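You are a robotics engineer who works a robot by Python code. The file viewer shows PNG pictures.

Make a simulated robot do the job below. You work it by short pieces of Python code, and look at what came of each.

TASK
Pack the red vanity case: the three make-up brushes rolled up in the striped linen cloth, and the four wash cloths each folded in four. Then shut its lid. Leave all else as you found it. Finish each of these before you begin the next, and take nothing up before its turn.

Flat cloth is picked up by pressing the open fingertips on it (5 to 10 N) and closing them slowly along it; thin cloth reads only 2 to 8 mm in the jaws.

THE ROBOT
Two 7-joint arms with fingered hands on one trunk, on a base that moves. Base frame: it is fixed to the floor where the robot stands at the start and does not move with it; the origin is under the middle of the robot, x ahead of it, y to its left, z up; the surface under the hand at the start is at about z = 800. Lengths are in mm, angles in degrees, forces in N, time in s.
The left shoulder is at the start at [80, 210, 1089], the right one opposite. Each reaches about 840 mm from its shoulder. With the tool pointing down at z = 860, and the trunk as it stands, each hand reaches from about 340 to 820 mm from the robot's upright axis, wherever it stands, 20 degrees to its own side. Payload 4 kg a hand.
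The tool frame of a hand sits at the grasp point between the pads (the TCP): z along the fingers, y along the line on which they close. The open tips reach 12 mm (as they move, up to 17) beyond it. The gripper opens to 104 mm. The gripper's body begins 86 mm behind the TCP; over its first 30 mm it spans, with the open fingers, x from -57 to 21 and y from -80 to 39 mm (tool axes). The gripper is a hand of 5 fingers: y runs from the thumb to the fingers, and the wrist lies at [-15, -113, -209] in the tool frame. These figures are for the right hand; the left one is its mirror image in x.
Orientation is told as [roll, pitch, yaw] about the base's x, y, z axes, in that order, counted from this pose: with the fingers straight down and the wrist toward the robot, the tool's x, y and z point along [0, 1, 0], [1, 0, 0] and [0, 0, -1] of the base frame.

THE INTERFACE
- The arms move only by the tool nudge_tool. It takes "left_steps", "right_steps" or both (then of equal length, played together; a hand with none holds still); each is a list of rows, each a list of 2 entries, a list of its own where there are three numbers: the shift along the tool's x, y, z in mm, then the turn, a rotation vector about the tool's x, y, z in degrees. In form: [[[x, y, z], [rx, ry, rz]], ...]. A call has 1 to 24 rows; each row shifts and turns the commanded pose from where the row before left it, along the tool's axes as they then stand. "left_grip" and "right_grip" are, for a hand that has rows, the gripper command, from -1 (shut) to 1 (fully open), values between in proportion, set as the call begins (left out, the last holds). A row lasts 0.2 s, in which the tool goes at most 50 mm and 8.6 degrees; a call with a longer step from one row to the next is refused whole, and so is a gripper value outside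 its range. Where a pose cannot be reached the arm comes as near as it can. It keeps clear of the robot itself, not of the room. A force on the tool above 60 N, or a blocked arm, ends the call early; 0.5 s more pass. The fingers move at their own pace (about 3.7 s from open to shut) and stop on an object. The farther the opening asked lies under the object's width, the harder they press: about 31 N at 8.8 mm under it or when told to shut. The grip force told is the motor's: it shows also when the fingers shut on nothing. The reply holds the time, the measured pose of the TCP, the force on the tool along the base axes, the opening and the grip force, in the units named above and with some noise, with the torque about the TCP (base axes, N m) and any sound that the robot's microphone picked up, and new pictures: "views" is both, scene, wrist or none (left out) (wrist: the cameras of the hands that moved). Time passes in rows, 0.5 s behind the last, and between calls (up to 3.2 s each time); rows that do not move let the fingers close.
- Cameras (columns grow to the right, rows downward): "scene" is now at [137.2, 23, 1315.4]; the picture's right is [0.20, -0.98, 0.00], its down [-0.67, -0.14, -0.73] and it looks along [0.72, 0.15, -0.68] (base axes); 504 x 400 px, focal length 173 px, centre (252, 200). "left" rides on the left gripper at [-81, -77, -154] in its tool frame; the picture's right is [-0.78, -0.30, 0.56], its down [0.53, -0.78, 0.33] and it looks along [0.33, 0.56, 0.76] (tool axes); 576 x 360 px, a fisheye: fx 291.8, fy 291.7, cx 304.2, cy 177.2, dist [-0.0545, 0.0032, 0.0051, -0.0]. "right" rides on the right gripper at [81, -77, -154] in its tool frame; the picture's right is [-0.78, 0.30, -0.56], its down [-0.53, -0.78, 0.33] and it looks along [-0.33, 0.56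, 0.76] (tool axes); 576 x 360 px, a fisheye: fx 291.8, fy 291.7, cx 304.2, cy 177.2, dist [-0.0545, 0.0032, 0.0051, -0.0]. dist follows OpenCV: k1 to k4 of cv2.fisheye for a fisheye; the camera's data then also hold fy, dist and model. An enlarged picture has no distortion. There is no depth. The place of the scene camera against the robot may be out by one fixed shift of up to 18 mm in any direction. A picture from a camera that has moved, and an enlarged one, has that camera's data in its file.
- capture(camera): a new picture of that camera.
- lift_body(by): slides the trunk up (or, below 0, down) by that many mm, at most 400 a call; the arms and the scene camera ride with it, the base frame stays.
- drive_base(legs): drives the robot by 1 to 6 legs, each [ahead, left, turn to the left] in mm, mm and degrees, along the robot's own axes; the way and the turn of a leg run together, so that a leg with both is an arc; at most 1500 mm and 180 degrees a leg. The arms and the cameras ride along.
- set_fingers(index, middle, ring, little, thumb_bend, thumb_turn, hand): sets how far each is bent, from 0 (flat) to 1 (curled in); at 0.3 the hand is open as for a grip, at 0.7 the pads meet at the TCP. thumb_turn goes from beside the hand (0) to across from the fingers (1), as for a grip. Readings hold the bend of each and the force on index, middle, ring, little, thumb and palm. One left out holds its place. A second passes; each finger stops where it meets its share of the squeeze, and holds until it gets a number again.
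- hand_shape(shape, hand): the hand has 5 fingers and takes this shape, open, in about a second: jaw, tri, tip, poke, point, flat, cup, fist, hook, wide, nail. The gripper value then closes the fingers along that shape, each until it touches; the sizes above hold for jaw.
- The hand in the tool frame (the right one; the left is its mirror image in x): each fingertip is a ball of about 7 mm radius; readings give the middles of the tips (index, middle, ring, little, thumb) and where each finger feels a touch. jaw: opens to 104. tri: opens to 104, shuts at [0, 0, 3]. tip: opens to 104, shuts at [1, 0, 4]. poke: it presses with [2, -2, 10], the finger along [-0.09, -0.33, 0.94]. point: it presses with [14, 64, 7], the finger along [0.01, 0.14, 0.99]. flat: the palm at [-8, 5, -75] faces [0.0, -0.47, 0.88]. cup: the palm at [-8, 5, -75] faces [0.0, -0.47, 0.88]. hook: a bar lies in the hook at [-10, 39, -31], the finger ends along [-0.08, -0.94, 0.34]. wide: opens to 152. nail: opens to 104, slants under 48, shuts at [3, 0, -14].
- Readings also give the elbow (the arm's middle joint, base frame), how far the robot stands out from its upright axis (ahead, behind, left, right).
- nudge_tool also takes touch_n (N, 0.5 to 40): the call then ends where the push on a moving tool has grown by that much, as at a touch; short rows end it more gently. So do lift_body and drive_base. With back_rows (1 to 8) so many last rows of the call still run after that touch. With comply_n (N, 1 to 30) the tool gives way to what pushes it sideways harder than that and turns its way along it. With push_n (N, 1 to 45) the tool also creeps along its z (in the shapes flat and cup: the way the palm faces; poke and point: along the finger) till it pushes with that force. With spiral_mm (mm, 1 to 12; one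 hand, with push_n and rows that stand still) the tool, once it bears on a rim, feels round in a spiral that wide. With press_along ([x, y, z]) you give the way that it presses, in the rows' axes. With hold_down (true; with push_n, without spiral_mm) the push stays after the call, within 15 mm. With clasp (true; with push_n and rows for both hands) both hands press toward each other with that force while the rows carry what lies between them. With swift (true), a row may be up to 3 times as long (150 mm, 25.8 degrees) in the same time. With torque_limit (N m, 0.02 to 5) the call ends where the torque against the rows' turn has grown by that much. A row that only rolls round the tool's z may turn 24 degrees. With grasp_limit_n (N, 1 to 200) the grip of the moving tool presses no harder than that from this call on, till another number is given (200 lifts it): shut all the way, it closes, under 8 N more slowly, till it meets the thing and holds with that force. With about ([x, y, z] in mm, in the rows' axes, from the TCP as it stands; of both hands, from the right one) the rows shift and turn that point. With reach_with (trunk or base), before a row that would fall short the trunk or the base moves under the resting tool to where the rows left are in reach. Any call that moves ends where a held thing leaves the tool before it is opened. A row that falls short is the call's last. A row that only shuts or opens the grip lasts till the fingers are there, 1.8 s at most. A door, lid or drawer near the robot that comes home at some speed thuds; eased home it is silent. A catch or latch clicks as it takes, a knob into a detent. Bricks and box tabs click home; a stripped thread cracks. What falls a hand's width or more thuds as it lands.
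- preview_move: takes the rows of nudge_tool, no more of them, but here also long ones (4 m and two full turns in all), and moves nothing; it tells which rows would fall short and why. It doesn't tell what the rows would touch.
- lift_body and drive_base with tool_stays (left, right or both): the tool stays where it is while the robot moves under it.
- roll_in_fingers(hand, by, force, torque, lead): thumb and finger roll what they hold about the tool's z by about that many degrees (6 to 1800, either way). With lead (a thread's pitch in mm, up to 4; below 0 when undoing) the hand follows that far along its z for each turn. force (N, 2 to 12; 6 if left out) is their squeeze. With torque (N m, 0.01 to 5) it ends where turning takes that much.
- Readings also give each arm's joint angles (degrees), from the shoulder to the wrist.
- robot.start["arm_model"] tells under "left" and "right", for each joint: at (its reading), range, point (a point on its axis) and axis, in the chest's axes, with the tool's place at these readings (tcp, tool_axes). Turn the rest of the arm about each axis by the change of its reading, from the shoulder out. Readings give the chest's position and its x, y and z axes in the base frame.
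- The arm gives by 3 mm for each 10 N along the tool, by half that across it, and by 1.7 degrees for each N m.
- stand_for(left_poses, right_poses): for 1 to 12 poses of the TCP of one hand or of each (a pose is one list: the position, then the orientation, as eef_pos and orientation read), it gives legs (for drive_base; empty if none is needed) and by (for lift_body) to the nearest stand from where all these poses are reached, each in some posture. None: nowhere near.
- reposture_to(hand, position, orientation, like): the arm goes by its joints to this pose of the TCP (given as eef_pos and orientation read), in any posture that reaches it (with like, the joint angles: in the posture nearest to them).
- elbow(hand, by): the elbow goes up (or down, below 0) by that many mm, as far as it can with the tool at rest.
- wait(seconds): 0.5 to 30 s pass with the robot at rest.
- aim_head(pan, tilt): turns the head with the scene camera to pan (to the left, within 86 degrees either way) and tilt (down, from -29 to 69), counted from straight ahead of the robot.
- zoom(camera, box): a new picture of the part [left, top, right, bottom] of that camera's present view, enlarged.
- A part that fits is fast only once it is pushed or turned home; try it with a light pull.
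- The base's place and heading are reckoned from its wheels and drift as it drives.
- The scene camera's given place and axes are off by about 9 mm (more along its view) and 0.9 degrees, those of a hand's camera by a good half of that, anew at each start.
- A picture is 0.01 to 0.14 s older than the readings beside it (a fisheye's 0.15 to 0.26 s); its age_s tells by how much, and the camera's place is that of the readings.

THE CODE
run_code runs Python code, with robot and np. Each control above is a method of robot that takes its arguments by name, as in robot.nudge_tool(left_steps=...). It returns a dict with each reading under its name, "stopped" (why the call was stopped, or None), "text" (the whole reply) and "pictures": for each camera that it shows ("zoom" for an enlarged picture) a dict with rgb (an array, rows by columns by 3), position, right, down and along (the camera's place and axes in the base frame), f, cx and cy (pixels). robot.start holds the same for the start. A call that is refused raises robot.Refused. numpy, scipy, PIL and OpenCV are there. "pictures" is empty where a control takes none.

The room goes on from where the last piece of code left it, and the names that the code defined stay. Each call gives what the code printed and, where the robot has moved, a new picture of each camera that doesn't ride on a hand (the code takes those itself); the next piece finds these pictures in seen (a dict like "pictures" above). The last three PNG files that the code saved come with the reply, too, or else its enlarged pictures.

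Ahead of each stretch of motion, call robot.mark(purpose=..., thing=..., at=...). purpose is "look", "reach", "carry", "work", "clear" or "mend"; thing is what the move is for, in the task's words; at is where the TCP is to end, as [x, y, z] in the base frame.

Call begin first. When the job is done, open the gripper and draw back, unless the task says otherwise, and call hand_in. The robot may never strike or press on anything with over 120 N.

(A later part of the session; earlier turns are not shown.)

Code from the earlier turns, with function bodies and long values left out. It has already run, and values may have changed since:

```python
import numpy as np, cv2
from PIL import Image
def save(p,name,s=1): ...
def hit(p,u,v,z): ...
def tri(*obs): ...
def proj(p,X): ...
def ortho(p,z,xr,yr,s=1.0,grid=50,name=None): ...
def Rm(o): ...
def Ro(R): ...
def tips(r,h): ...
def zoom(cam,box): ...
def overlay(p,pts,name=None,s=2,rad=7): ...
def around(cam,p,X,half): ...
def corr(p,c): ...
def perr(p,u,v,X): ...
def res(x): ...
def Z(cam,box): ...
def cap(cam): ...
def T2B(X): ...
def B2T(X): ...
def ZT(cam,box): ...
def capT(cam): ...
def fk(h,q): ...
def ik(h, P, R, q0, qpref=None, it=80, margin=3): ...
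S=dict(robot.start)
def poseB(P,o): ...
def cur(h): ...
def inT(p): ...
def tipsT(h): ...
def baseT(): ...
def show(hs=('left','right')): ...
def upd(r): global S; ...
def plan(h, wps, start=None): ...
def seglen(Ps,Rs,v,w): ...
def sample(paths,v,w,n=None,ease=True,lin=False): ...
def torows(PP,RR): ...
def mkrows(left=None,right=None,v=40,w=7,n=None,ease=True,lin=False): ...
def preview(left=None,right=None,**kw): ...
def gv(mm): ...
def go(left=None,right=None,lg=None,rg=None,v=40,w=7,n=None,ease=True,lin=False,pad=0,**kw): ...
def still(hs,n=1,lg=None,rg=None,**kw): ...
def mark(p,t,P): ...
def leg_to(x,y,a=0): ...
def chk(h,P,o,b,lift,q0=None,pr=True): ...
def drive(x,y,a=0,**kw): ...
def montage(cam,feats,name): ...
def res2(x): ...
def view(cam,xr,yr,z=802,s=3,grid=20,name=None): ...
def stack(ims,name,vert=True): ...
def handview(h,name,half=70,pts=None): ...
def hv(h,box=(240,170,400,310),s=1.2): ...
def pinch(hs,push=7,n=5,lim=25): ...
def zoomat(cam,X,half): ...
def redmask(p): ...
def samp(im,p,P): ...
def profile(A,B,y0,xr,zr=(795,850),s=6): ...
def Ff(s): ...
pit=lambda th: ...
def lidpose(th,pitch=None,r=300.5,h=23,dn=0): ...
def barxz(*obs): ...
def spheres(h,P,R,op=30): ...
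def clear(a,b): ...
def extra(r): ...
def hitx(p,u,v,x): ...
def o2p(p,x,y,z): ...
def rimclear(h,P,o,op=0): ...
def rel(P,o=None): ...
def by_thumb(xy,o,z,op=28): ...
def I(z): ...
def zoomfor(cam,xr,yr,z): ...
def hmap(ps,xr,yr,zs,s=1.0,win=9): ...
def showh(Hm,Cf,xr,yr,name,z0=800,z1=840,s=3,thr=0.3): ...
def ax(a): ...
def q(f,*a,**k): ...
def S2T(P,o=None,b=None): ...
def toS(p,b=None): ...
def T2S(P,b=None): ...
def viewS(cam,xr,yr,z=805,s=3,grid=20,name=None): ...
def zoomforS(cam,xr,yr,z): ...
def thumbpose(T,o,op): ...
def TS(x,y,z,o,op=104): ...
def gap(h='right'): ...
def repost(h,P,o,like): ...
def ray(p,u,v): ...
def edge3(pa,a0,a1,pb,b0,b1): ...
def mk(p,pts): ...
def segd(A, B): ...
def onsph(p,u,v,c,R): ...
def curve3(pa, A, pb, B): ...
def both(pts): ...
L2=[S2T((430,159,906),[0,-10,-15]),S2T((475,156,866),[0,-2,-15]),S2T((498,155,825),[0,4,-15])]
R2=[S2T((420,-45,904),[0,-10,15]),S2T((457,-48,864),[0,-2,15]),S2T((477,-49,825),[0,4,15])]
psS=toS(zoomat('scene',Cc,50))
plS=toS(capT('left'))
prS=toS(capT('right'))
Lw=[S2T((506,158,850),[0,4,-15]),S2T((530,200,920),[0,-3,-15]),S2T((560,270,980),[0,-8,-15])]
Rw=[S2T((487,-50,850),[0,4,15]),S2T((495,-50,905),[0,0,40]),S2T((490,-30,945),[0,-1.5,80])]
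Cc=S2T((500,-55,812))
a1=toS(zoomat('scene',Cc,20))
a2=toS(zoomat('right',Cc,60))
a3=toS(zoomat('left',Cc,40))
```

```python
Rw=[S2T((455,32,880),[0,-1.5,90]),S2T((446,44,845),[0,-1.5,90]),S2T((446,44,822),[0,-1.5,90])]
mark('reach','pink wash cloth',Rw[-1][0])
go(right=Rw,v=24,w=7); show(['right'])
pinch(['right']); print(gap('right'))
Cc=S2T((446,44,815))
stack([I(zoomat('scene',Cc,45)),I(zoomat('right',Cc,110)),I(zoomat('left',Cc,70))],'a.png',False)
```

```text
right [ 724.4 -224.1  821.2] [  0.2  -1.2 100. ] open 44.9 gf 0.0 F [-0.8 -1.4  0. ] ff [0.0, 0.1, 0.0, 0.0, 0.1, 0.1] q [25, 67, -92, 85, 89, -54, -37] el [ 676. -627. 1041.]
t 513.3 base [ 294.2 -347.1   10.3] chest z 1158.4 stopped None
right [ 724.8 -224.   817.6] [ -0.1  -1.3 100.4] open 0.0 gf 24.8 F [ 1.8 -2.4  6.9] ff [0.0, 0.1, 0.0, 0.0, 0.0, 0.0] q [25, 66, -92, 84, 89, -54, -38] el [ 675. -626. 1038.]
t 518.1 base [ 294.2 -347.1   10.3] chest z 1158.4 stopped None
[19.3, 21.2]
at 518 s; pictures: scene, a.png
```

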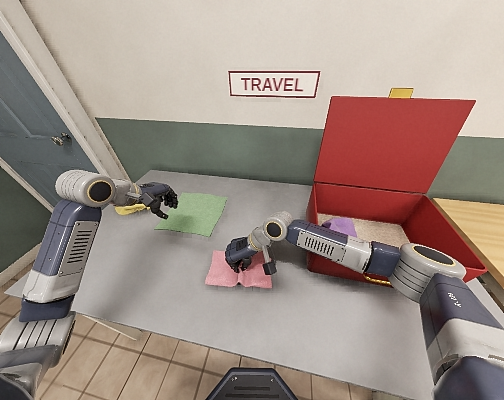

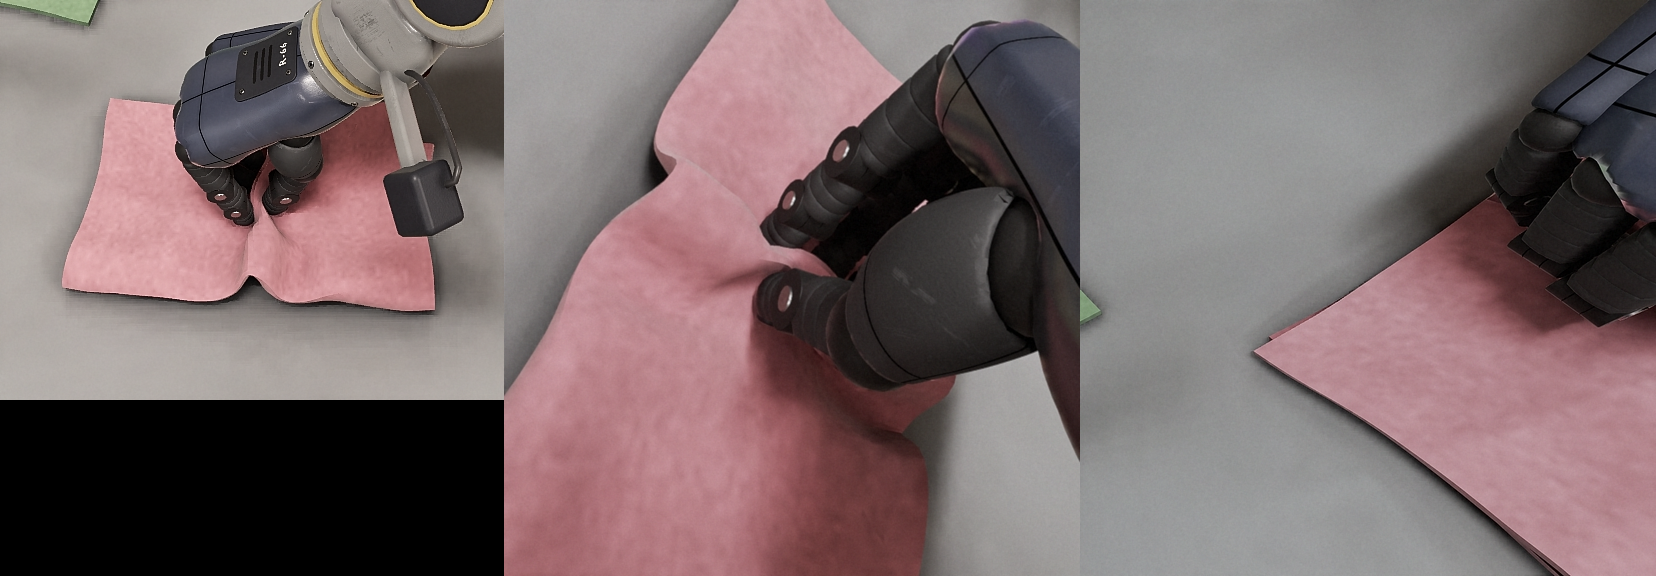

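```python
b=baseT(); qR=np.array([25, 66, -92, 84, 89, -54, -38.])
Y=-748
carry=[(np.array([725,-226,900.]),[0,-1.5,100]),(np.array([740,-270,1020.]),[0,-3,85]),(np.array([780,-420,1110.]),[0,-5,50]),(np.array([825,-650,1110.]),[0,-3,12]),(np.array([838,Y,1060.]),[0,3,0]),(np.array([840,Y,985.]),[0,8,0])]
lay=[(np.array([850,Y,945.]),[0,10,0]),(np.array([880,Y,924.]),[0,12,0]),(np.array([925,Y,910.]),[0,12,0]),(np.array([962,Y,885.]),[0,12,0]),(np.array([986,Y,855.]),[0,12,0]),(np.array([998,Y,830.]),[0,12,0])]
for P,o in carry+lay:
    qR=chk('right',P,o,b,70,qR)[0]; print('    ',rimclear('right',P,o,5))
print(q(preview,None,carry+lay).split('\n')[0])
```

```text
r [ 725. -226.  900.] [  0.  -2. 100.] OK [ 19  57 -63  87  75 -79 -34] el [ 649. -596.  989.] wr [ 757. -341. 1106.]
     {'front': 121, 'back': 287, 'left': 122, 'right': 465}
r [ 740. -270. 1020.] [ 0 -3 85] OK [ 24  69 -54  97  79 -87 -13] el [ 671. -623. 1040.] wr [ 741. -396. 1223.]
     {'front': 159, 'back': 331, 'left': 160, 'right': 460}
r [ 780. -420. 1110.] [ 0 -5 50] OK [ 45  78 -42 105  79 -98  10] el [ 639. -716. 1081.] wr [ 704. -531. 1309.]
     {'front': 135, 'back': 278, 'left': 135, 'right': 410}
r [ 825. -650. 1110.] [ 0 -3 12] OK [  69   77  -39   97   68 -102   10] el [ 549. -794. 1077.] wr [ 704. -691. 1313.]
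     {'front': 141, 'back': 252, 'left': 224, 'right': 214}
r [ 838. -748. 1060.] [0 3 0] OK [ 75  75 -45  86  62 -98   5] el [ 519. -805. 1067.] wr [ 733. -763. 1275.]
     {'front': 102, 'back': 213, 'left': 290, 'right': 110}
r [ 840. -748.  985.] [0 8 0] OK [ 75  68 -52  85  59 -94   3] el [ 509. -796. 1037.] wr [ 754. -763. 1208.]
     {'front': 51, 'back': 177, 'left': 251, 'right': 55}
r [ 850. -748.  945.] [ 0 10  0] OK [ 74  66 -56  82  56 -90   2] el [ 510. -790. 1025.] wr [ 772. -763. 1171.]
     {'front': 44, 'back': 157, 'left': 227, 'right': 46}
r [ 880. -748.  924.] [ 0 12  0] OK [ 69  67 -57  73  55 -87   0] el [ 535. -782. 1031.] wr [ 810. -763. 1152.]
     {'front': 64, 'back': 123, 'left': 217, 'right': 41}
r [ 925. -748.  910.] [ 0 12  0] OK [ 61  70 -56  60  55 -81  -2] el [ 569. -767. 1044.] wr [ 855. -763. 1138.]
     {'front': 103, 'back': 76, 'left': 210, 'right': 39}
r [ 962. -748.  885.] [ 0 12  0] OK [ 54  71 -56  47  55 -75  -6] el [ 598. -748. 1051.] wr [ 892. -763. 1113.]
     {'front': 134, 'back': 39, 'left': 199, 'right': 38}
r [ 986. -748.  855.] [ 0 12  0] OK [ 49  72 -55  35  56 -69 -11] el [ 619. -728. 1054.] wr [ 916. -763. 1083.]
     {'front': 131, 'back': 15, 'left': 189, 'right': 38}
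r [ 998. -748.  830.] [ 0 12  0] OK [ 45  72 -54  27  56 -64 -14] el [ 631. -713. 1054.] wr [ 928. -763. 1058.]
     {'front': 126, 'back': 3, 'left': 184, 'right': 38}
every row is in reach
at 518 s; pictures: scene
```

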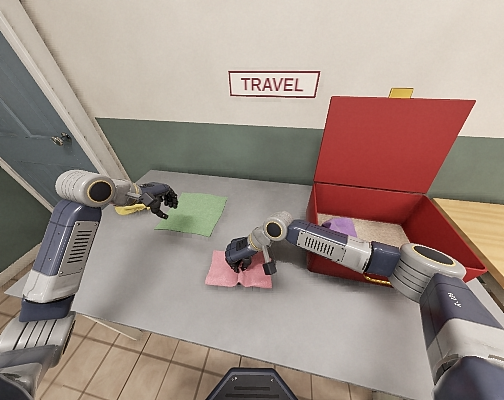

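```python
mark('carry','pink wash cloth',[1000,Y,830])
go(right=carry,v=32,w=7,grasp_limit_n=20); show(['right']); print(gap('right'))
Cc=np.array([840,Y,920.])
a1=zoomat('scene',Cc,55); a2=zoomat('right',Cc,110); a3=zoomat('left',Cc,40)
stack([I(a1),I(a2),I(a3)],'a.png',False)
```

```text
right [ 840.2 -747.8  980.9] [-0.1  8.  -0.1] open 0.0 gf 20.5 F [1.2 0.8 0. ] ff [0.1, 0.0, 0.0, 0.1, 0.0, 0.0] q [86, 88, -77, 86, 82, -74, 10] el [ 471. -830. 1136.]
t 525.2 base [ 294.2 -347.1   10.3] chest z 1152.8 stopped None
[19.1, 19.0]
at 526 s; pictures: scene, a.png
```

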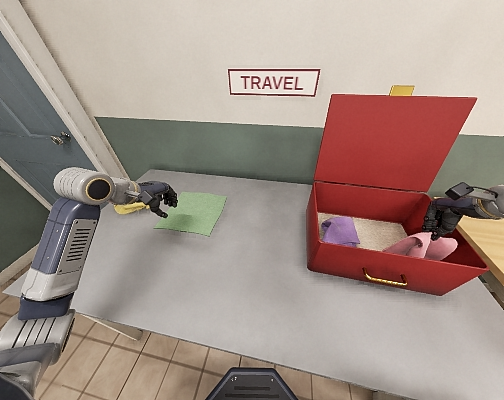

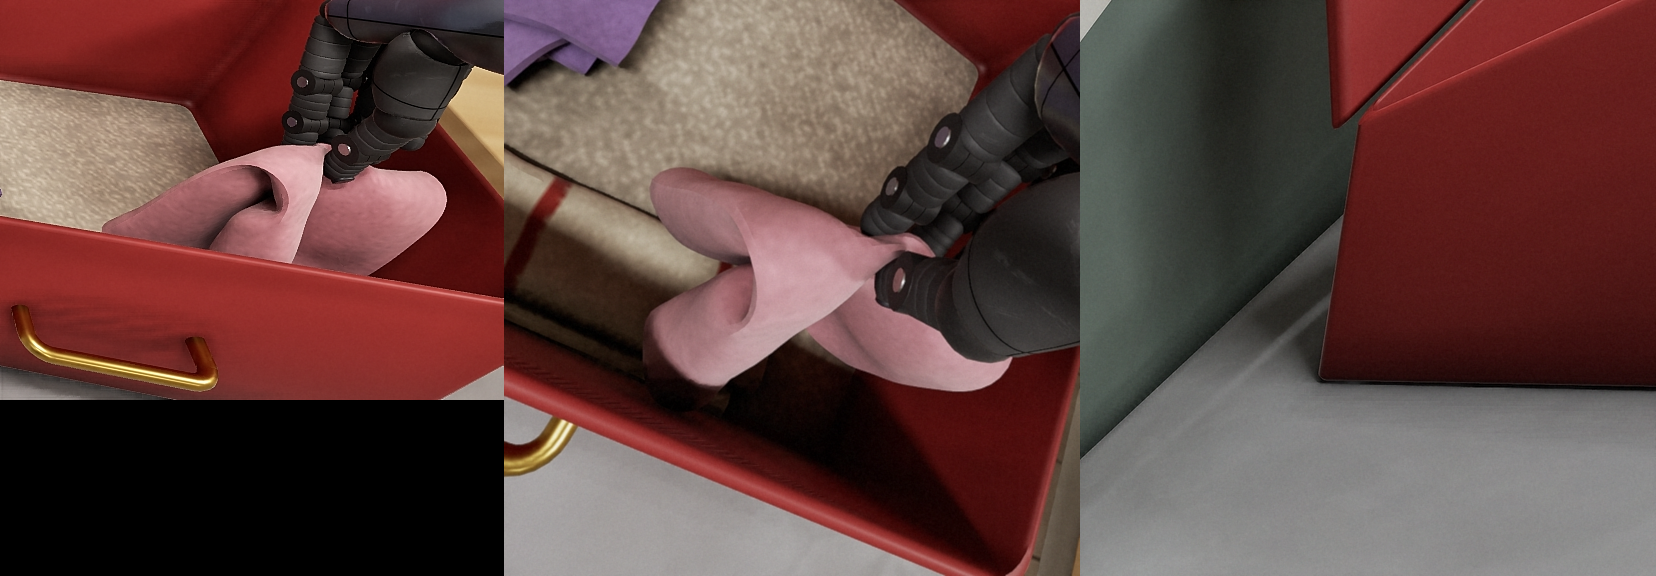

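```python
lay=[(np.array([852,Y,960.]),[0,10,0]),(np.array([872,Y,938.]),[0,12,0]),(np.array([898,Y,923.]),[0,12,0]),(np.array([932,Y,909.]),[0,11,0]),(np.array([966,Y,885.]),[0,9,0]),(np.array([990,Y,856.]),[0,6,0]),(np.array([1001,Y,832.]),[0,4,0])]
print([rimclear('right',P,o,5)['back'] for P,o in lay], rimclear('right',*lay[-1],24))
go(right=lay,v=15,w=7); show(['right']); print(gap('right'))
Cc=np.array([950,Y,825.])
a1=zoomat('scene',Cc,40); a2=zoomat('right',Cc,130)
stack([I(a1),I(a2)],'a.png',False)
```

```text
[158, 133, 105, 71, 38, 18, 9] {'front': 97, 'back': 1, 'left': 183, 'right': 38}
right [1000.6 -748.2  834.1] [-0.1  4.   0.1] open 0.0 gf 19.8 F [ 0.8 -0.6  3.1] ff [0.0, 0.0, 0.0, 0.0, 0.0, 0.1] q [56, 75, -81, 42, 77, -52, -6] el [ 601. -757. 1074.]
t 530.0 base [ 294.2 -347.1   10.3] chest z 1153.7 stopped None
[18.1, 18.1]
at 530 s; pictures: scene, a.png
```

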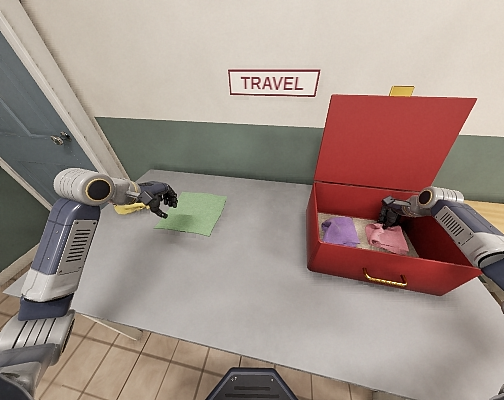

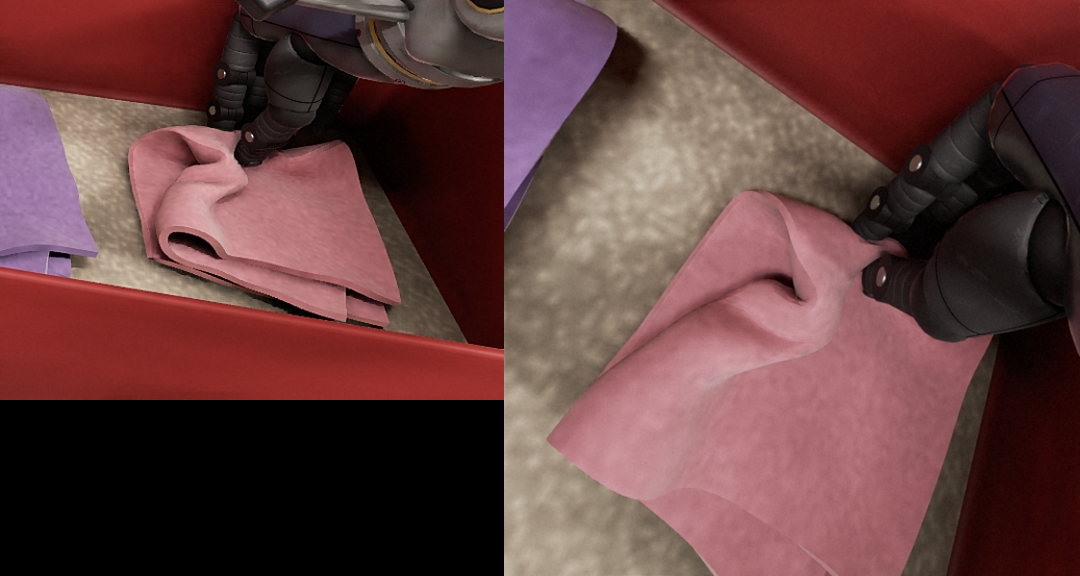

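```python
mark('clear','pink wash cloth',[930,-720,1060])
go(right=[(np.array([998,Y,835.]),[0,2,0])],rg=20,n=1,pad=4); show(['right'])
go(right=[(np.array([997,Y,880.]),[0,0,0]),(np.array([975,Y+5,980.]),[0,-4,2]),(np.array([900,-690,1070.]),[0,-8,8])],v=28,w=7); show(['right'])
Cc=np.array([950,Y,825.])
a1=zoomat('scene',Cc,36); a2=zoomat('right',Cc,75)
stack([I(a1),I(a2)],'a.png',False)
view('right',(820,1060),(-850,-480),815,2.6,20,'b.png')
```

```text
right [ 998.2 -747.5  833. ] [0.1 2.2 0. ] open 19.6 gf 11.5 F [ 1.5 -2.2  0.5] ff [0.1, 0.6, 0.0, 0.0, 0.1, 0.0] q [59, 74, -81, 46, 75, -50, -4] el [ 592. -763. 1068.]
t 531.4 base [ 294.2 -347.1   10.3] chest z 1153.6 stopped None
STOP: stopped in row 4 (right hand): the held thing left the tool; the commanded pose is now the measured one
right [ 993.8 -747.8  905.9] [ 0.1 -1.   0.6] open 17.5 gf 0.2 F [ 1.3 -0.3 -1.5] ff [0.0, 0.0, 0.1, 0.1, 0.0, 0.0] q [64, 80, -80, 54, 76, -54, -1] el [ 576. -783. 1097.]
t 532.5 base [ 294.2 -347.1   10.3] chest z 1152.6 stopped stopped in row 4 (right hand): the held thing left the tool; the commanded pose is now the measured one
at 532 s; pictures: scene, a.png, b.png
```

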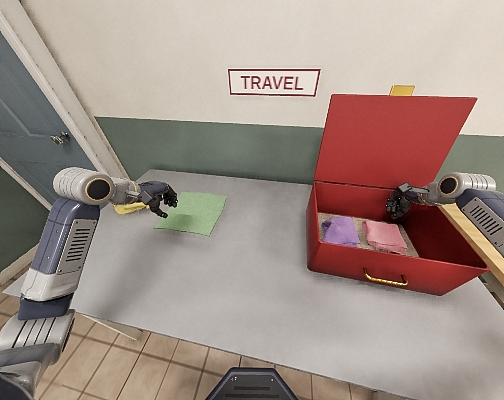

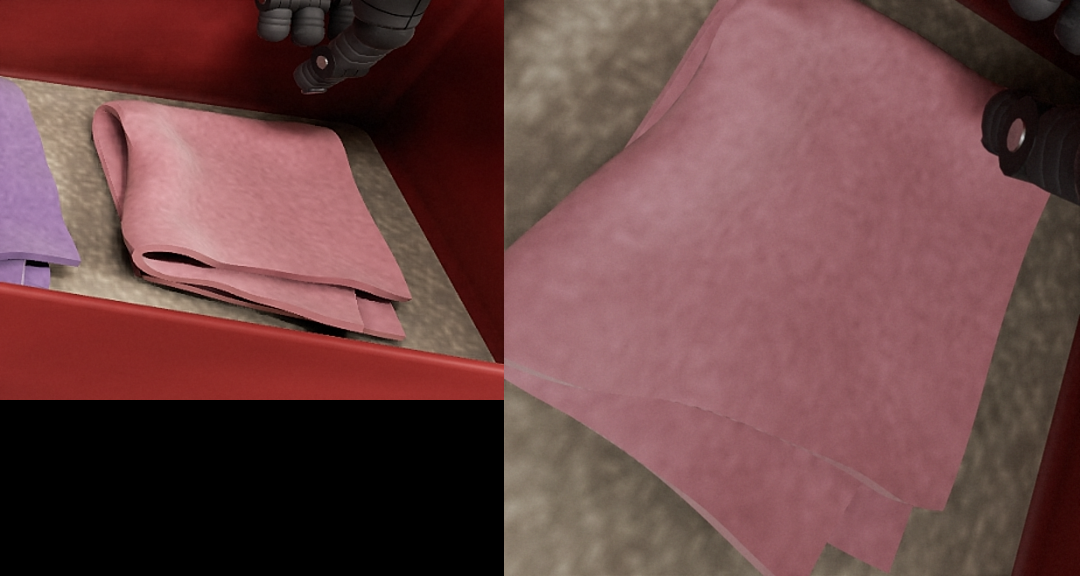

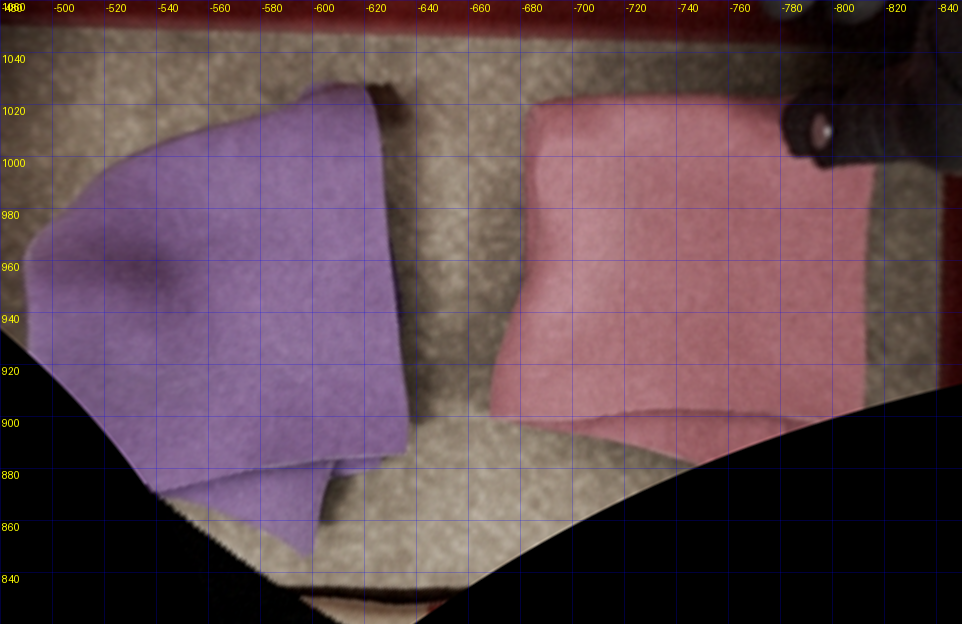

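```python
mark('clear','pink wash cloth',[880,-600,1070])
go(right=[(np.array([975,-735,985.]),[0,-4,2]),(np.array([900,-620,1060.]),[0,-8,10])],v=30,w=7,rg=30); show(['right'])
Cc=np.array([935,-570,825.])
a1=zoomat('scene',Cc,30); a2=zoomat('right',Cc,85)
stack([I(a1).resize((756,600),Image.LANCZOS),I(a2)],'a.png',False)
view('right',(760,1060),(-850,-450),820,2.6,20,'b.png')
```

```text
right [ 899.6 -619.9 1059.7] [ 0.2 -8.1 10. ] open 26.7 gf 0.2 F [0.8 0.2 0.4] ff [0.0, 0.0, 0.0, 0.0, 0.1, 0.0] q [76, 92, -71, 94, 78, -66, 20] el [ 522. -816. 1158.]
t 534.7 base [ 294.2 -347.1   10.3] chest z 1156.7 stopped None
at 535 s; pictures: scene, a.png, b.png
```

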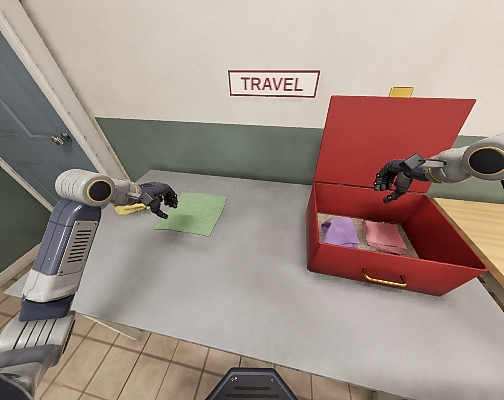

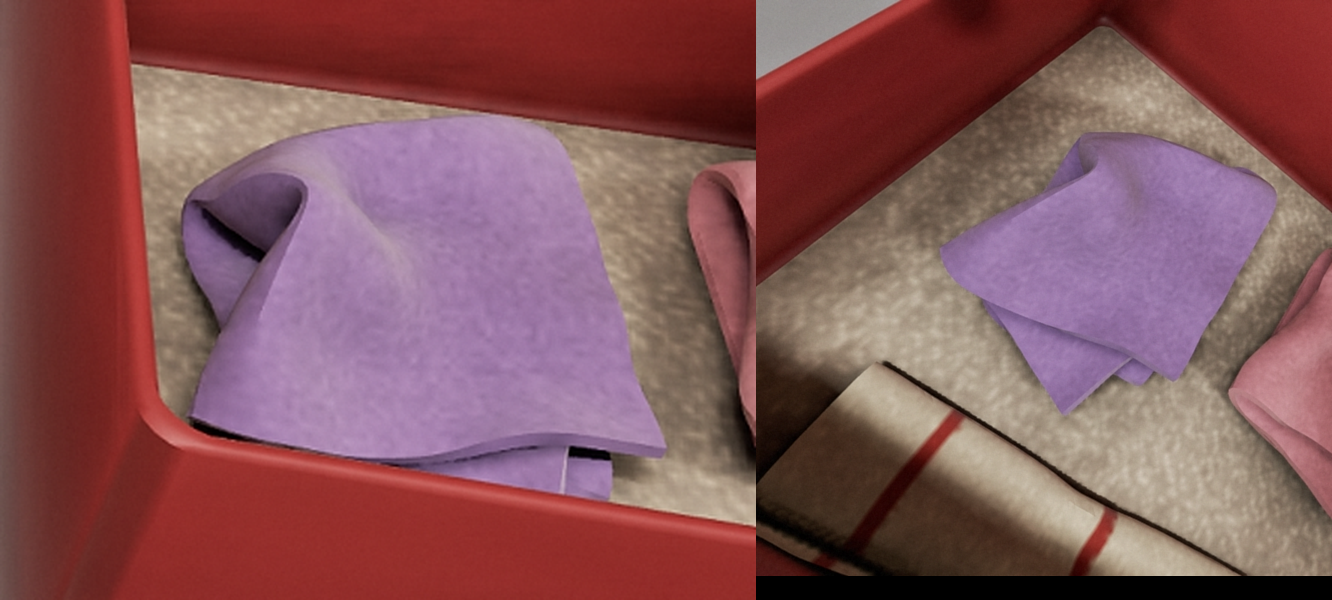

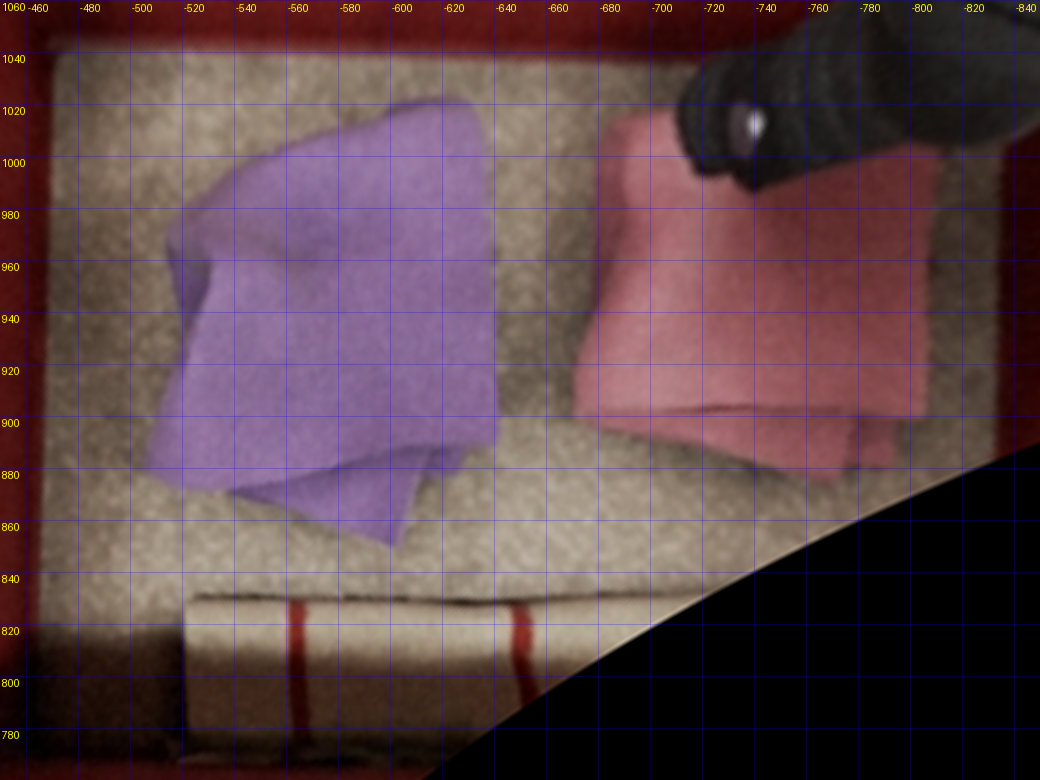

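```python
c1=np.array([885,-785,818.]); c2=np.array([875,-620,818.])
p1s=zoomat('scene',c1,16); p1r=zoomat('right',c1,40); p2s=zoomat('scene',c2,16); p2r=zoomat('right',c2,40)
stack([I(p1s),I(p1r)],'a.png',False); stack([I(p2s),I(p2r)],'b.png',False)
```

```text
at 535 s; pictures: a.png, b.png
```

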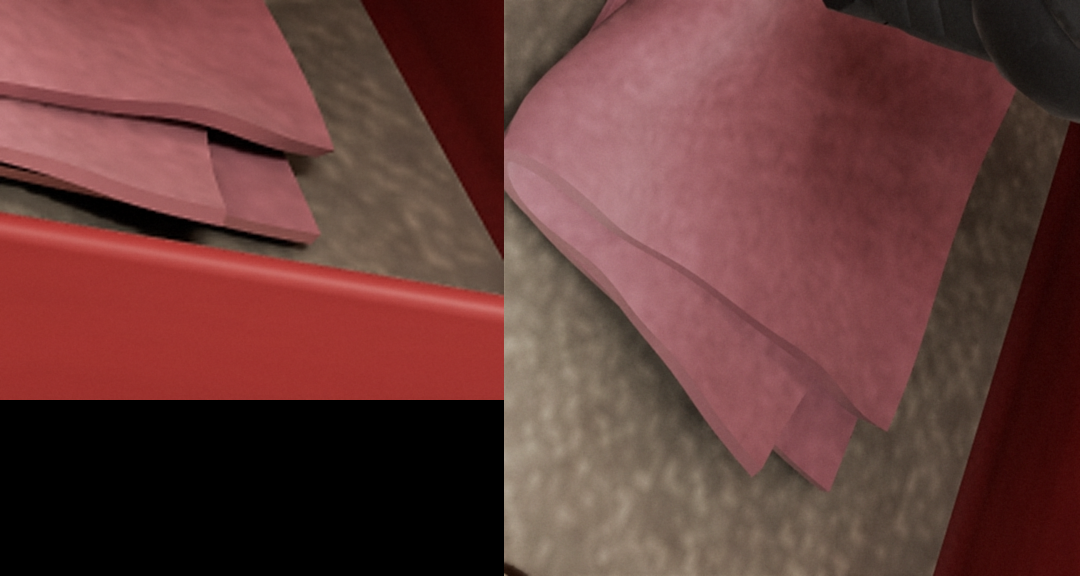

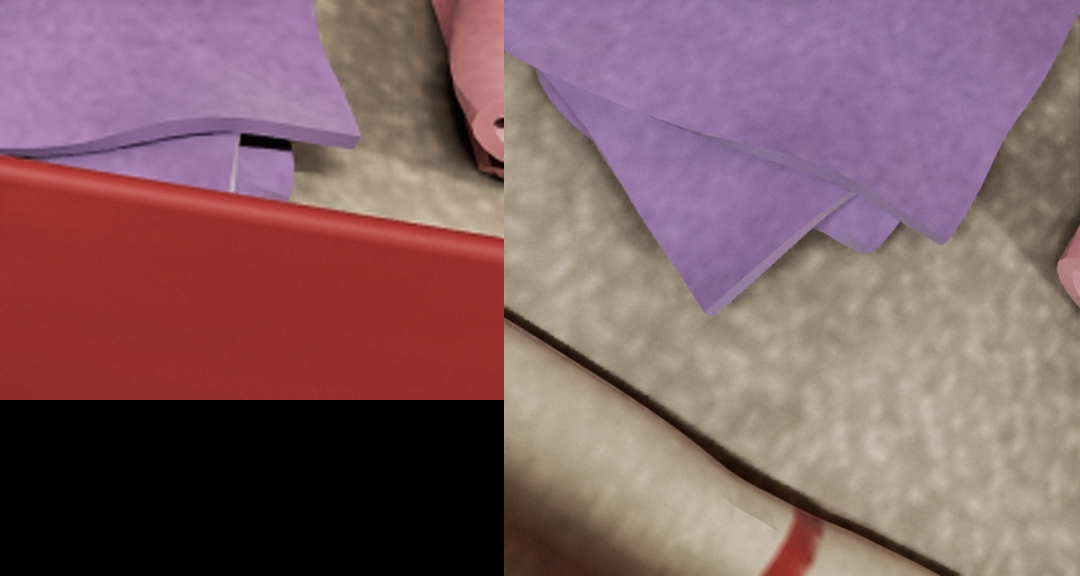

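```python
pk=[tri((p1s,332,150),(p1r,385,429)),tri((p1s,226,215),(p1r,250,475)),tri((p1s,318,236),(p1r,325,490))]; print(pk)
print([round(np.linalg.norm(pk[i][0]-pk[j][0])) for i,j in ((0,1),(0,2),(1,2))])
pu=[tri((p2s,359,138),(p2r,440,243))[0],hit(p2r,205,314,812),hit(p2r,365,252,812)]; print(pu)
print([round(np.linalg.norm(pu[i]-pu[j])) for i,j in ((0,1),(0,2),(1,2))])
```

```text
[(array([ 898.2, -801.4,  826.8]), [0.7, 0.7]), (array([ 871.1, -765.2,  833.1]), [0.2, 0.2]), (array([ 881.2, -796.3,  817. ]), [0.5, 0.5])]
[46, 20, 36]
[array([ 885.4, -638.1,  835.4]), array([ 850.8, -604.9,  812. ]), array([ 879.9, -628.7,  812. ])]
[53, 26, 38]
at 535 s; pictures: none, as the robot has not moved
```

```python
r0=robot.capture(camera='scene'); print({k:v for k,v in r0.items() if k not in('pictures','text')}.keys())
```

```text
dict_keys(['stopped', 'taken'])
at 535 s; pictures: none, as the robot has not moved
```

```python
print([k for k in S.keys()]); print(S['text'][-900:])
for bb,lift in (((330,56,0),70),((370,56,0),70),((330,56,0),20),((370,56,0),20)):
    print(bb,lift)
    chk('left',[1061,163,818],[0,-2,-14],bb,lift,np.array([50,53,-45,60,47,-60,2.])); chk('right',[1065,-50,818],[0,-2,14],bb,lift,np.array([30,70,-70,60,47,-60,40.]))
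```

```text
['stopped', 'text', 'time_s', 'left_eef_pos', 'left_orientation', 'left_ft_force', 'left_torque', 'left_opening', 'left_gripper_force', 'left_shape', 'left_bend', 'left_finger forces', 'left_fingertips', 'left_joint angles', 'left_elbow', 'right_eef_pos', 'right_orientation', 'right_ft_force', 'right_torque', 'right_opening', 'right_gripper_force', 'right_shape', 'right_bend', 'right_finger forces', 'right_fingertips', 'right_joint angles', 'right_elbow', 'trunk travel left (down, up)', 'robot x, y, heading', 'stands out', 'chest position', 'chest axes', 'head pan, tilt', 'pictures', 'arm_model', 'left_mean force', 'right_mean force', "left joints allow a turn about the tool's z of", "right joints allow a turn about the tool's z of", 'left_touch', 'right_touch', 'stopped in row 6 (right hand)', 'stopped in row 4 (right hand)', 'stopped in row 5 (right hand)', 'stopped in row 4 (left hand)']
[412.0, 184.0, 967.0]
right_eef_pos: [1016.2, -402.4, 1059.7]
right_orientation: [0.2, -8.1, 22.9]
right_ft_force: [0.7, 0.4, 0.4]
right_torque: [-0.05, 0.08, -0.06]
right_opening: 26.7
right_gripper_force: 0.2
right_shape: jaw
right_bend: [0.58, 0.59, 0.58, 0.58, 0.6, 1.0]
right_finger forces: [0.0, 0.0, 0.0, 0.0, 0.1, 0.0]
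right_fingertips: [[5.3, 21.2, 4.7], [-10.9, 22.4, 3.8], [-26.9, 22.8, -0.4], [-43.0, 24.5, -11.2], [-0.7, -23.4, 3.0]]
right_joint angles: [75.8, 91.5, -71.4, 94.1, 78.2, -65.5, 20.2]
right_elbow: [691.0, -679.0, 1158.0]
right joints allow a turn about the tool's z of: [50.0, -110.0]
trunk travel left (down, up): [-534.0, 306.0]
robot x, y, heading: [365.1, -271.6, 23.2]
stands out: [620.0, 270.0, 470.0, 570.0]
chest position: [370.6, -266.9, 1156.7]
chest axes: [[0.9193, 0.3936, -0.0024], [-0.3936, 0.9193, 0.0005], [0.0024, 0.0005, 1.0]]
head pan, tilt: [0.0, 42.0]
(330, 56, 0) 70
l [1061  163  818] [  0  -2 -14] OK [ 10  66 -62  36  48 -48  10] el [ 671.  331. 1032.] wr [ 945.  207. 1023.]
r [1065  -50  818] [ 0 -2 14] OK [  9  67 -62  34  49 -47   9] el [ 674. -215. 1034.] wr [ 949.  -94. 1023.]
(370, 56, 0) 70
l [1061  163  818] [  0  -2 -14] OK [ 18  62 -66  53  42 -53  18] el [ 689.  364. 1011.] wr [ 945.  207. 1023.]
r [1065  -50  818] [ 0 -2 14] OK [ 17  62 -66  51  43 -52  18] el [ 692. -250. 1013.] wr [ 949.  -94. 1023.]
(330, 56, 0) 20
l [1061  163  818] [  0  -2 -14] OK [ 12  70 -62  41  49 -54  12] el [676. 341. 999.] wr [ 945.  207. 1023.]
r [1065  -50  818] [ 0 -2 14] OK [ 11  71 -61  39  49 -54  11] el [ 679. -225. 1002.] wr [ 949.  -94. 1023.]
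(370, 56, 0) 20
l [1061  163  818] [  0  -2 -14] OK [ 19  66 -65  57  44 -59  19] el [697. 371. 980.] wr [ 945.  207. 1023.]
r [1065  -50  818] [ 0 -2 14] OK [ 18  66 -64  55  44 -58  19] el [ 700. -257.  982.] wr [ 949.  -94. 1023.]
at 535 s; pictures: none, as the robot has not moved
```

```python
p=capT('scene')
for uv in [(2,292),(40,262),(60,250),(250,368),(205,398),(295,398)]: print(uv,hit(p,*uv,0).round(),hit(p,*uv,300).round())
print(hit(p,8,294,800).round(),hit(p,150,171,800).round())
save(p,'a.png',2)
```

```text
(2, 292) [ 613. 1672.    0.] [ 578. 1236.  300.]
(40, 262) [ 867. 1654.    0.] [ 777. 1222.  300.]
(60, 250) [ 998. 1600.    0.] [ 880. 1180.  300.]
(250, 368) [ 554. -277.    0.] [ 532. -288.  300.]
(205, 398) [399. -67.   0.] [ 411. -124.  300.]
(295, 398) [ 486. -530.    0.] [ 480. -486.  300.]
[520. 483. 800.] [1259.  490.  800.]
at 535 s; pictures: a.png
```

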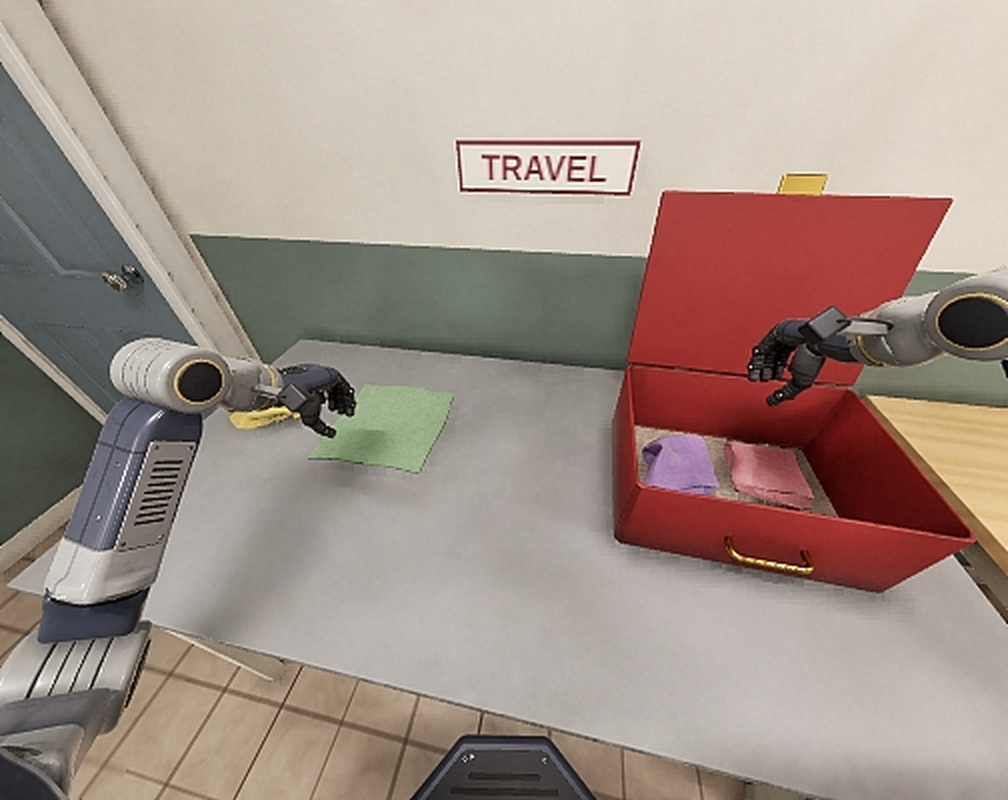

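```python
mark('reach','green wash cloth',[1063,56,818])
drive(330,56,0); show(['left','right'])
view('scene',(800,1130),(-110,220),804,3.2,20,'a.png')
```

```text
left [885.6 321.2 981.1] [  0.4  -7.7 -15.2] open 28.8 gf 0.1 F [ 1.9  0.4 -0.9] ff [0.0, 0.0, 0.1, 0.1, 0.0, 0.0] q [50, 54, -45, 99, 47, -86, 2] el [549. 454. 967.]
right [ 873.5 -325.3 1059.2] [ 0.2 -8.  -0.2] open 26.7 gf 0.1 F [2.2 0.1 0.3] ff [0.0, 0.0, 0.0, 0.0, 0.1, 0.0] q [76, 92, -72, 94, 78, -66, 20] el [ 468. -449. 1159.]
t 537.3 base [331.7  51.6   0.2] chest z 1156.7 stopped None
at 537 s; pictures: scene, a.png
```

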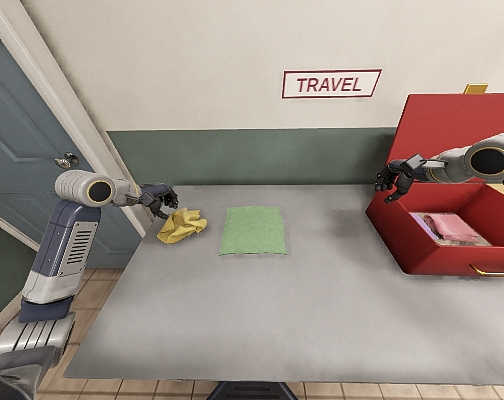

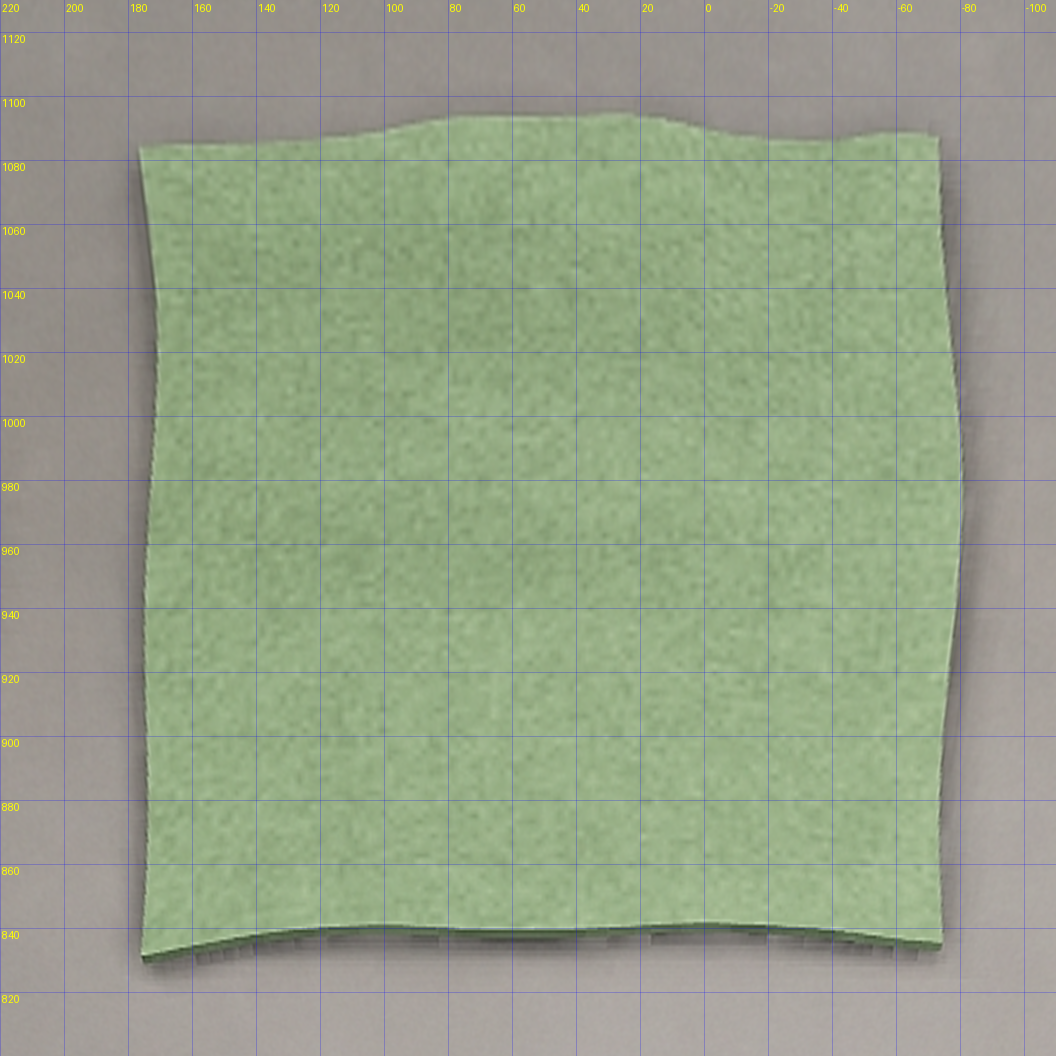

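```python
oL=[0,-2,-14]; oR=[0,-2,14]
Lw=[(np.array([975,225,935.]),[0,-5,-14]),(np.array([1050,155,865.]),oL)]
Rw=[(np.array([970,-170,970.]),[0,-5,8]),(np.array([1053,-58,865.]),oR)]
print(q(preview,Lw+[(np.array([1055,152,812.]),oL)],Rw+[(np.array([1058,-56,812.]),oR)]).split('\n')[0])
go(left=Lw,right=Rw,lg=30,rg=30,v=36,w=7); show(['left','right'])
a=view('left',(1010,1110),(110,210),805,5,10); c=view('right',(1010,1110),(-110,-10),805,5,10)
stack([a,c],'a.png',False)
```

```text
every row is in reach
left [1050.6  157.3  864.9] [ -0.1  -2.1 -13.9] open 28.8 gf 0.1 F [-1.  -0.7 -0.5] ff [0.0, 0.0, 0.1, 0.0, 0.0, 0.0] q [11, 64, -48, 47, 36, -60, 10] el [ 669.  330. 1014.]
right [1053.7  -55.5  865.1] [-0.1 -2.1 14. ] open 26.7 gf 0.0 F [ 0.4 -0.8  0.4] ff [0.0, 0.0, 0.1, 0.1, 0.0, 0.0] q [18, 78, -86, 47, 65, -48, 21] el [ 685. -261. 1094.]
t 540.3 base [331.8  52.1   0.2] chest z 1156.0 stopped None
at 540 s; pictures: scene, a.png
```

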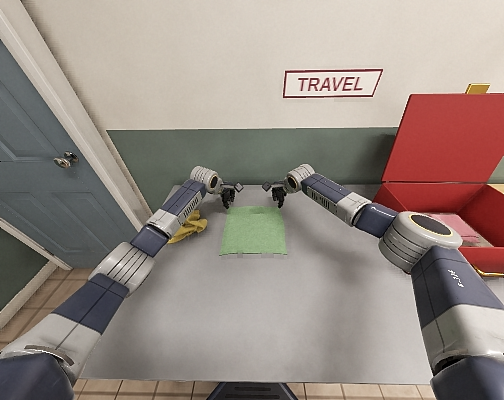

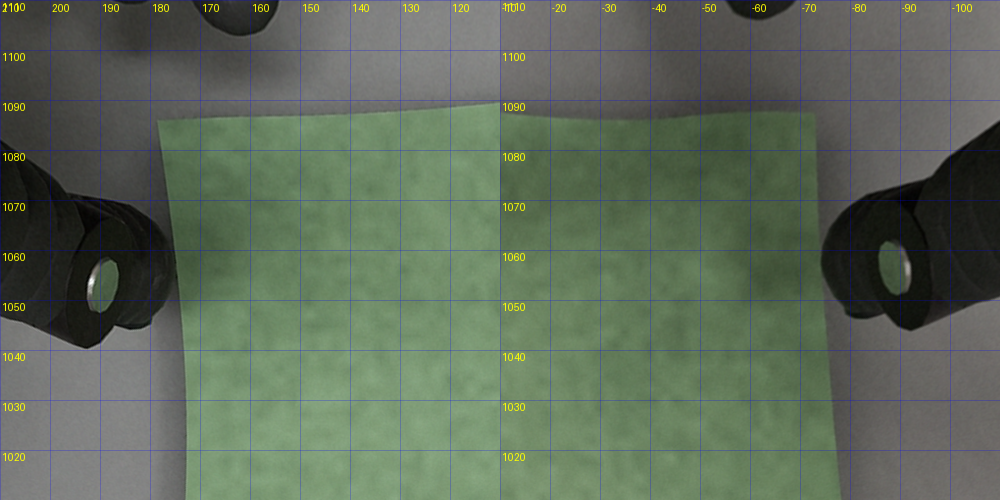

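```python
go(left=[(np.array([1056,153,835.]),oL),(np.array([1056,153,818.]),oL)],right=[(np.array([1057,-56,835.]),oR),(np.array([1057,-56,818.]),oR)],v=18)
print(tipsT('left').round()[[0,1,4]].tolist(),tipsT('right').round()[[0,1,4]].tolist())
pinch(['left','right']); print(gap('left'),gap('right'))
stack([I(zoomat('left',cur('left')[0],70)),I(zoomat('right',cur('right')[0],70))],'a.png',False)
```

```text
[[1076.0, 142.0, 814.0], [1081.0, 157.0, 815.0], [1034.0, 158.0, 814.0]] [[1076.0, -47.0, 814.0], [1081.0, -63.0, 815.0], [1035.0, -63.0, 814.0]]
left [1055.8  150.2  816. ] [ -0.2  -2.4 -14. ] open 0.0 gf 24.9 F [-0.6 -4.   6.9] ff [0.1, 0.1, 0.1, 0.1, 0.0, 0.0] q [8, 62, -50, 40, 37, -51, 9] el [ 666.  317. 1005.]
right [1056.6  -57.2  815.3] [ 0.  -2.2 14. ] open 0.0 gf 24.7 F [-0.5  1.   6.7] ff [0.0, 0.1, 0.0, 0.0, 0.1, 0.0] q [15, 73, -85, 40, 64, -42, 17] el [ 683. -247. 1067.]
t 545.8 base [331.8  52.1   0.2] chest z 1156.9 stopped None
[14.7, 16.7] [15.7, 18.0]
at 546 s; pictures: scene, a.png
```

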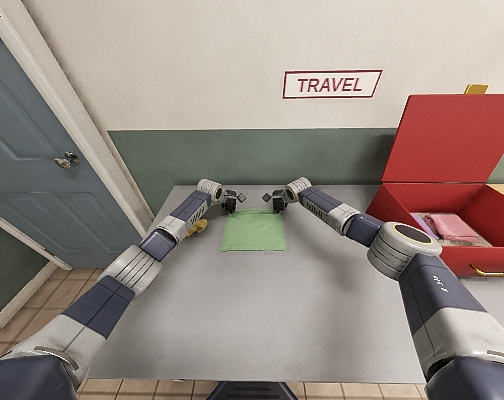

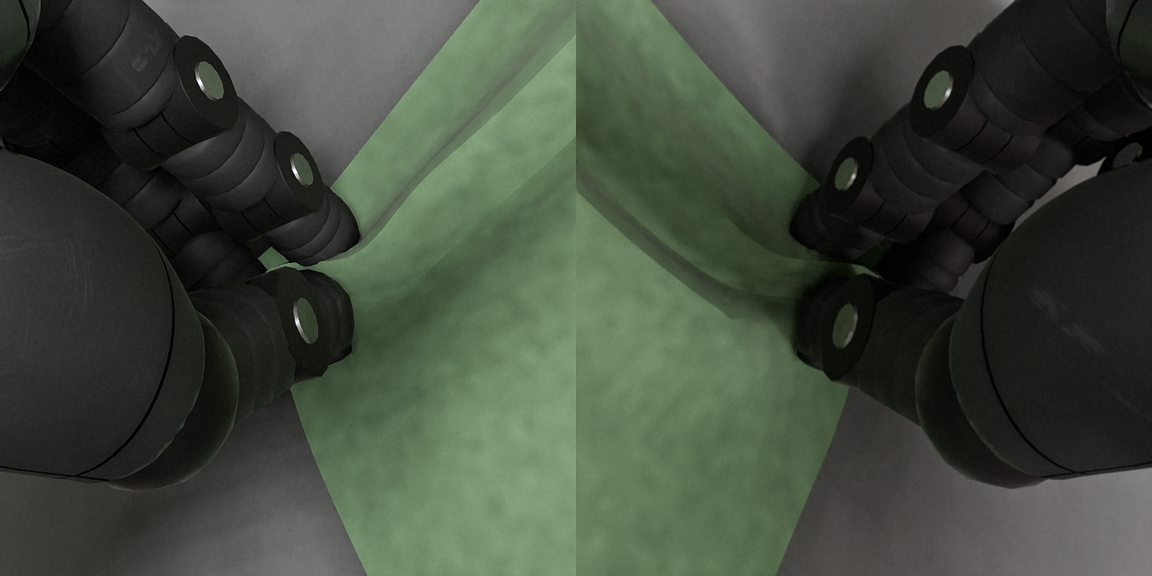

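```python
b=baseT()
ylg,yrg=152,-57
def bothT(pts,yl,yr): return [(np.array([x,yl,z],float),[0,p,-14]) for x,z,p in pts],[(np.array([x,yr,z],float),[0,p,14]) for x,z,p in pts]
L1,R1=bothT([(1048,860,-3),(1000,945,-7),(925,1020,-12),(852,1058,-15)],ylg,yrg)
print(q(preview,L1,R1).split('\n')[0])
mark('work','green wash cloth',[800,yrg,826])
go(left=L1,right=R1,v=28,pad=2); show(['left','right']); print(gap('left'),gap('right'))
Cc=np.array([850,48,930.])
ps=zoomat('scene',Cc,60); pl=zoomat('left',Cc,130); pr=zoomat('right',Cc,130)
stack([I(ps),I(pl),I(pr)],'a.png',False)
```

```text
every row is in reach
left [ 853.8  152.7 1055.6] [  0.3 -14.3 -14. ] open 0.0 gf 25.1 F [ 1.8 -2.3 -1.2] ff [0.0, 0.1, 0.0, 0.0, 0.0, 0.1] q [26, 62, -46, 112, 33, -98, 32] el [ 637.  394. 1004.]
right [ 852.8  -57.  1054.8] [  0.1 -14.6  13.9] open 0.0 gf 25.3 F [ 1.4  0.1 -0.4] ff [0.1, 0.1, 0.0, 0.1, 0.1, 0.1] q [47, 92, -74, 113, 57, -72, 55] el [ 601. -387. 1162.]
t 549.1 base [331.8  52.1   0.2] chest z 1156.0 stopped None
[16.2, 16.1] [15.7, 18.0]
at 550 s; pictures: scene, a.png
```

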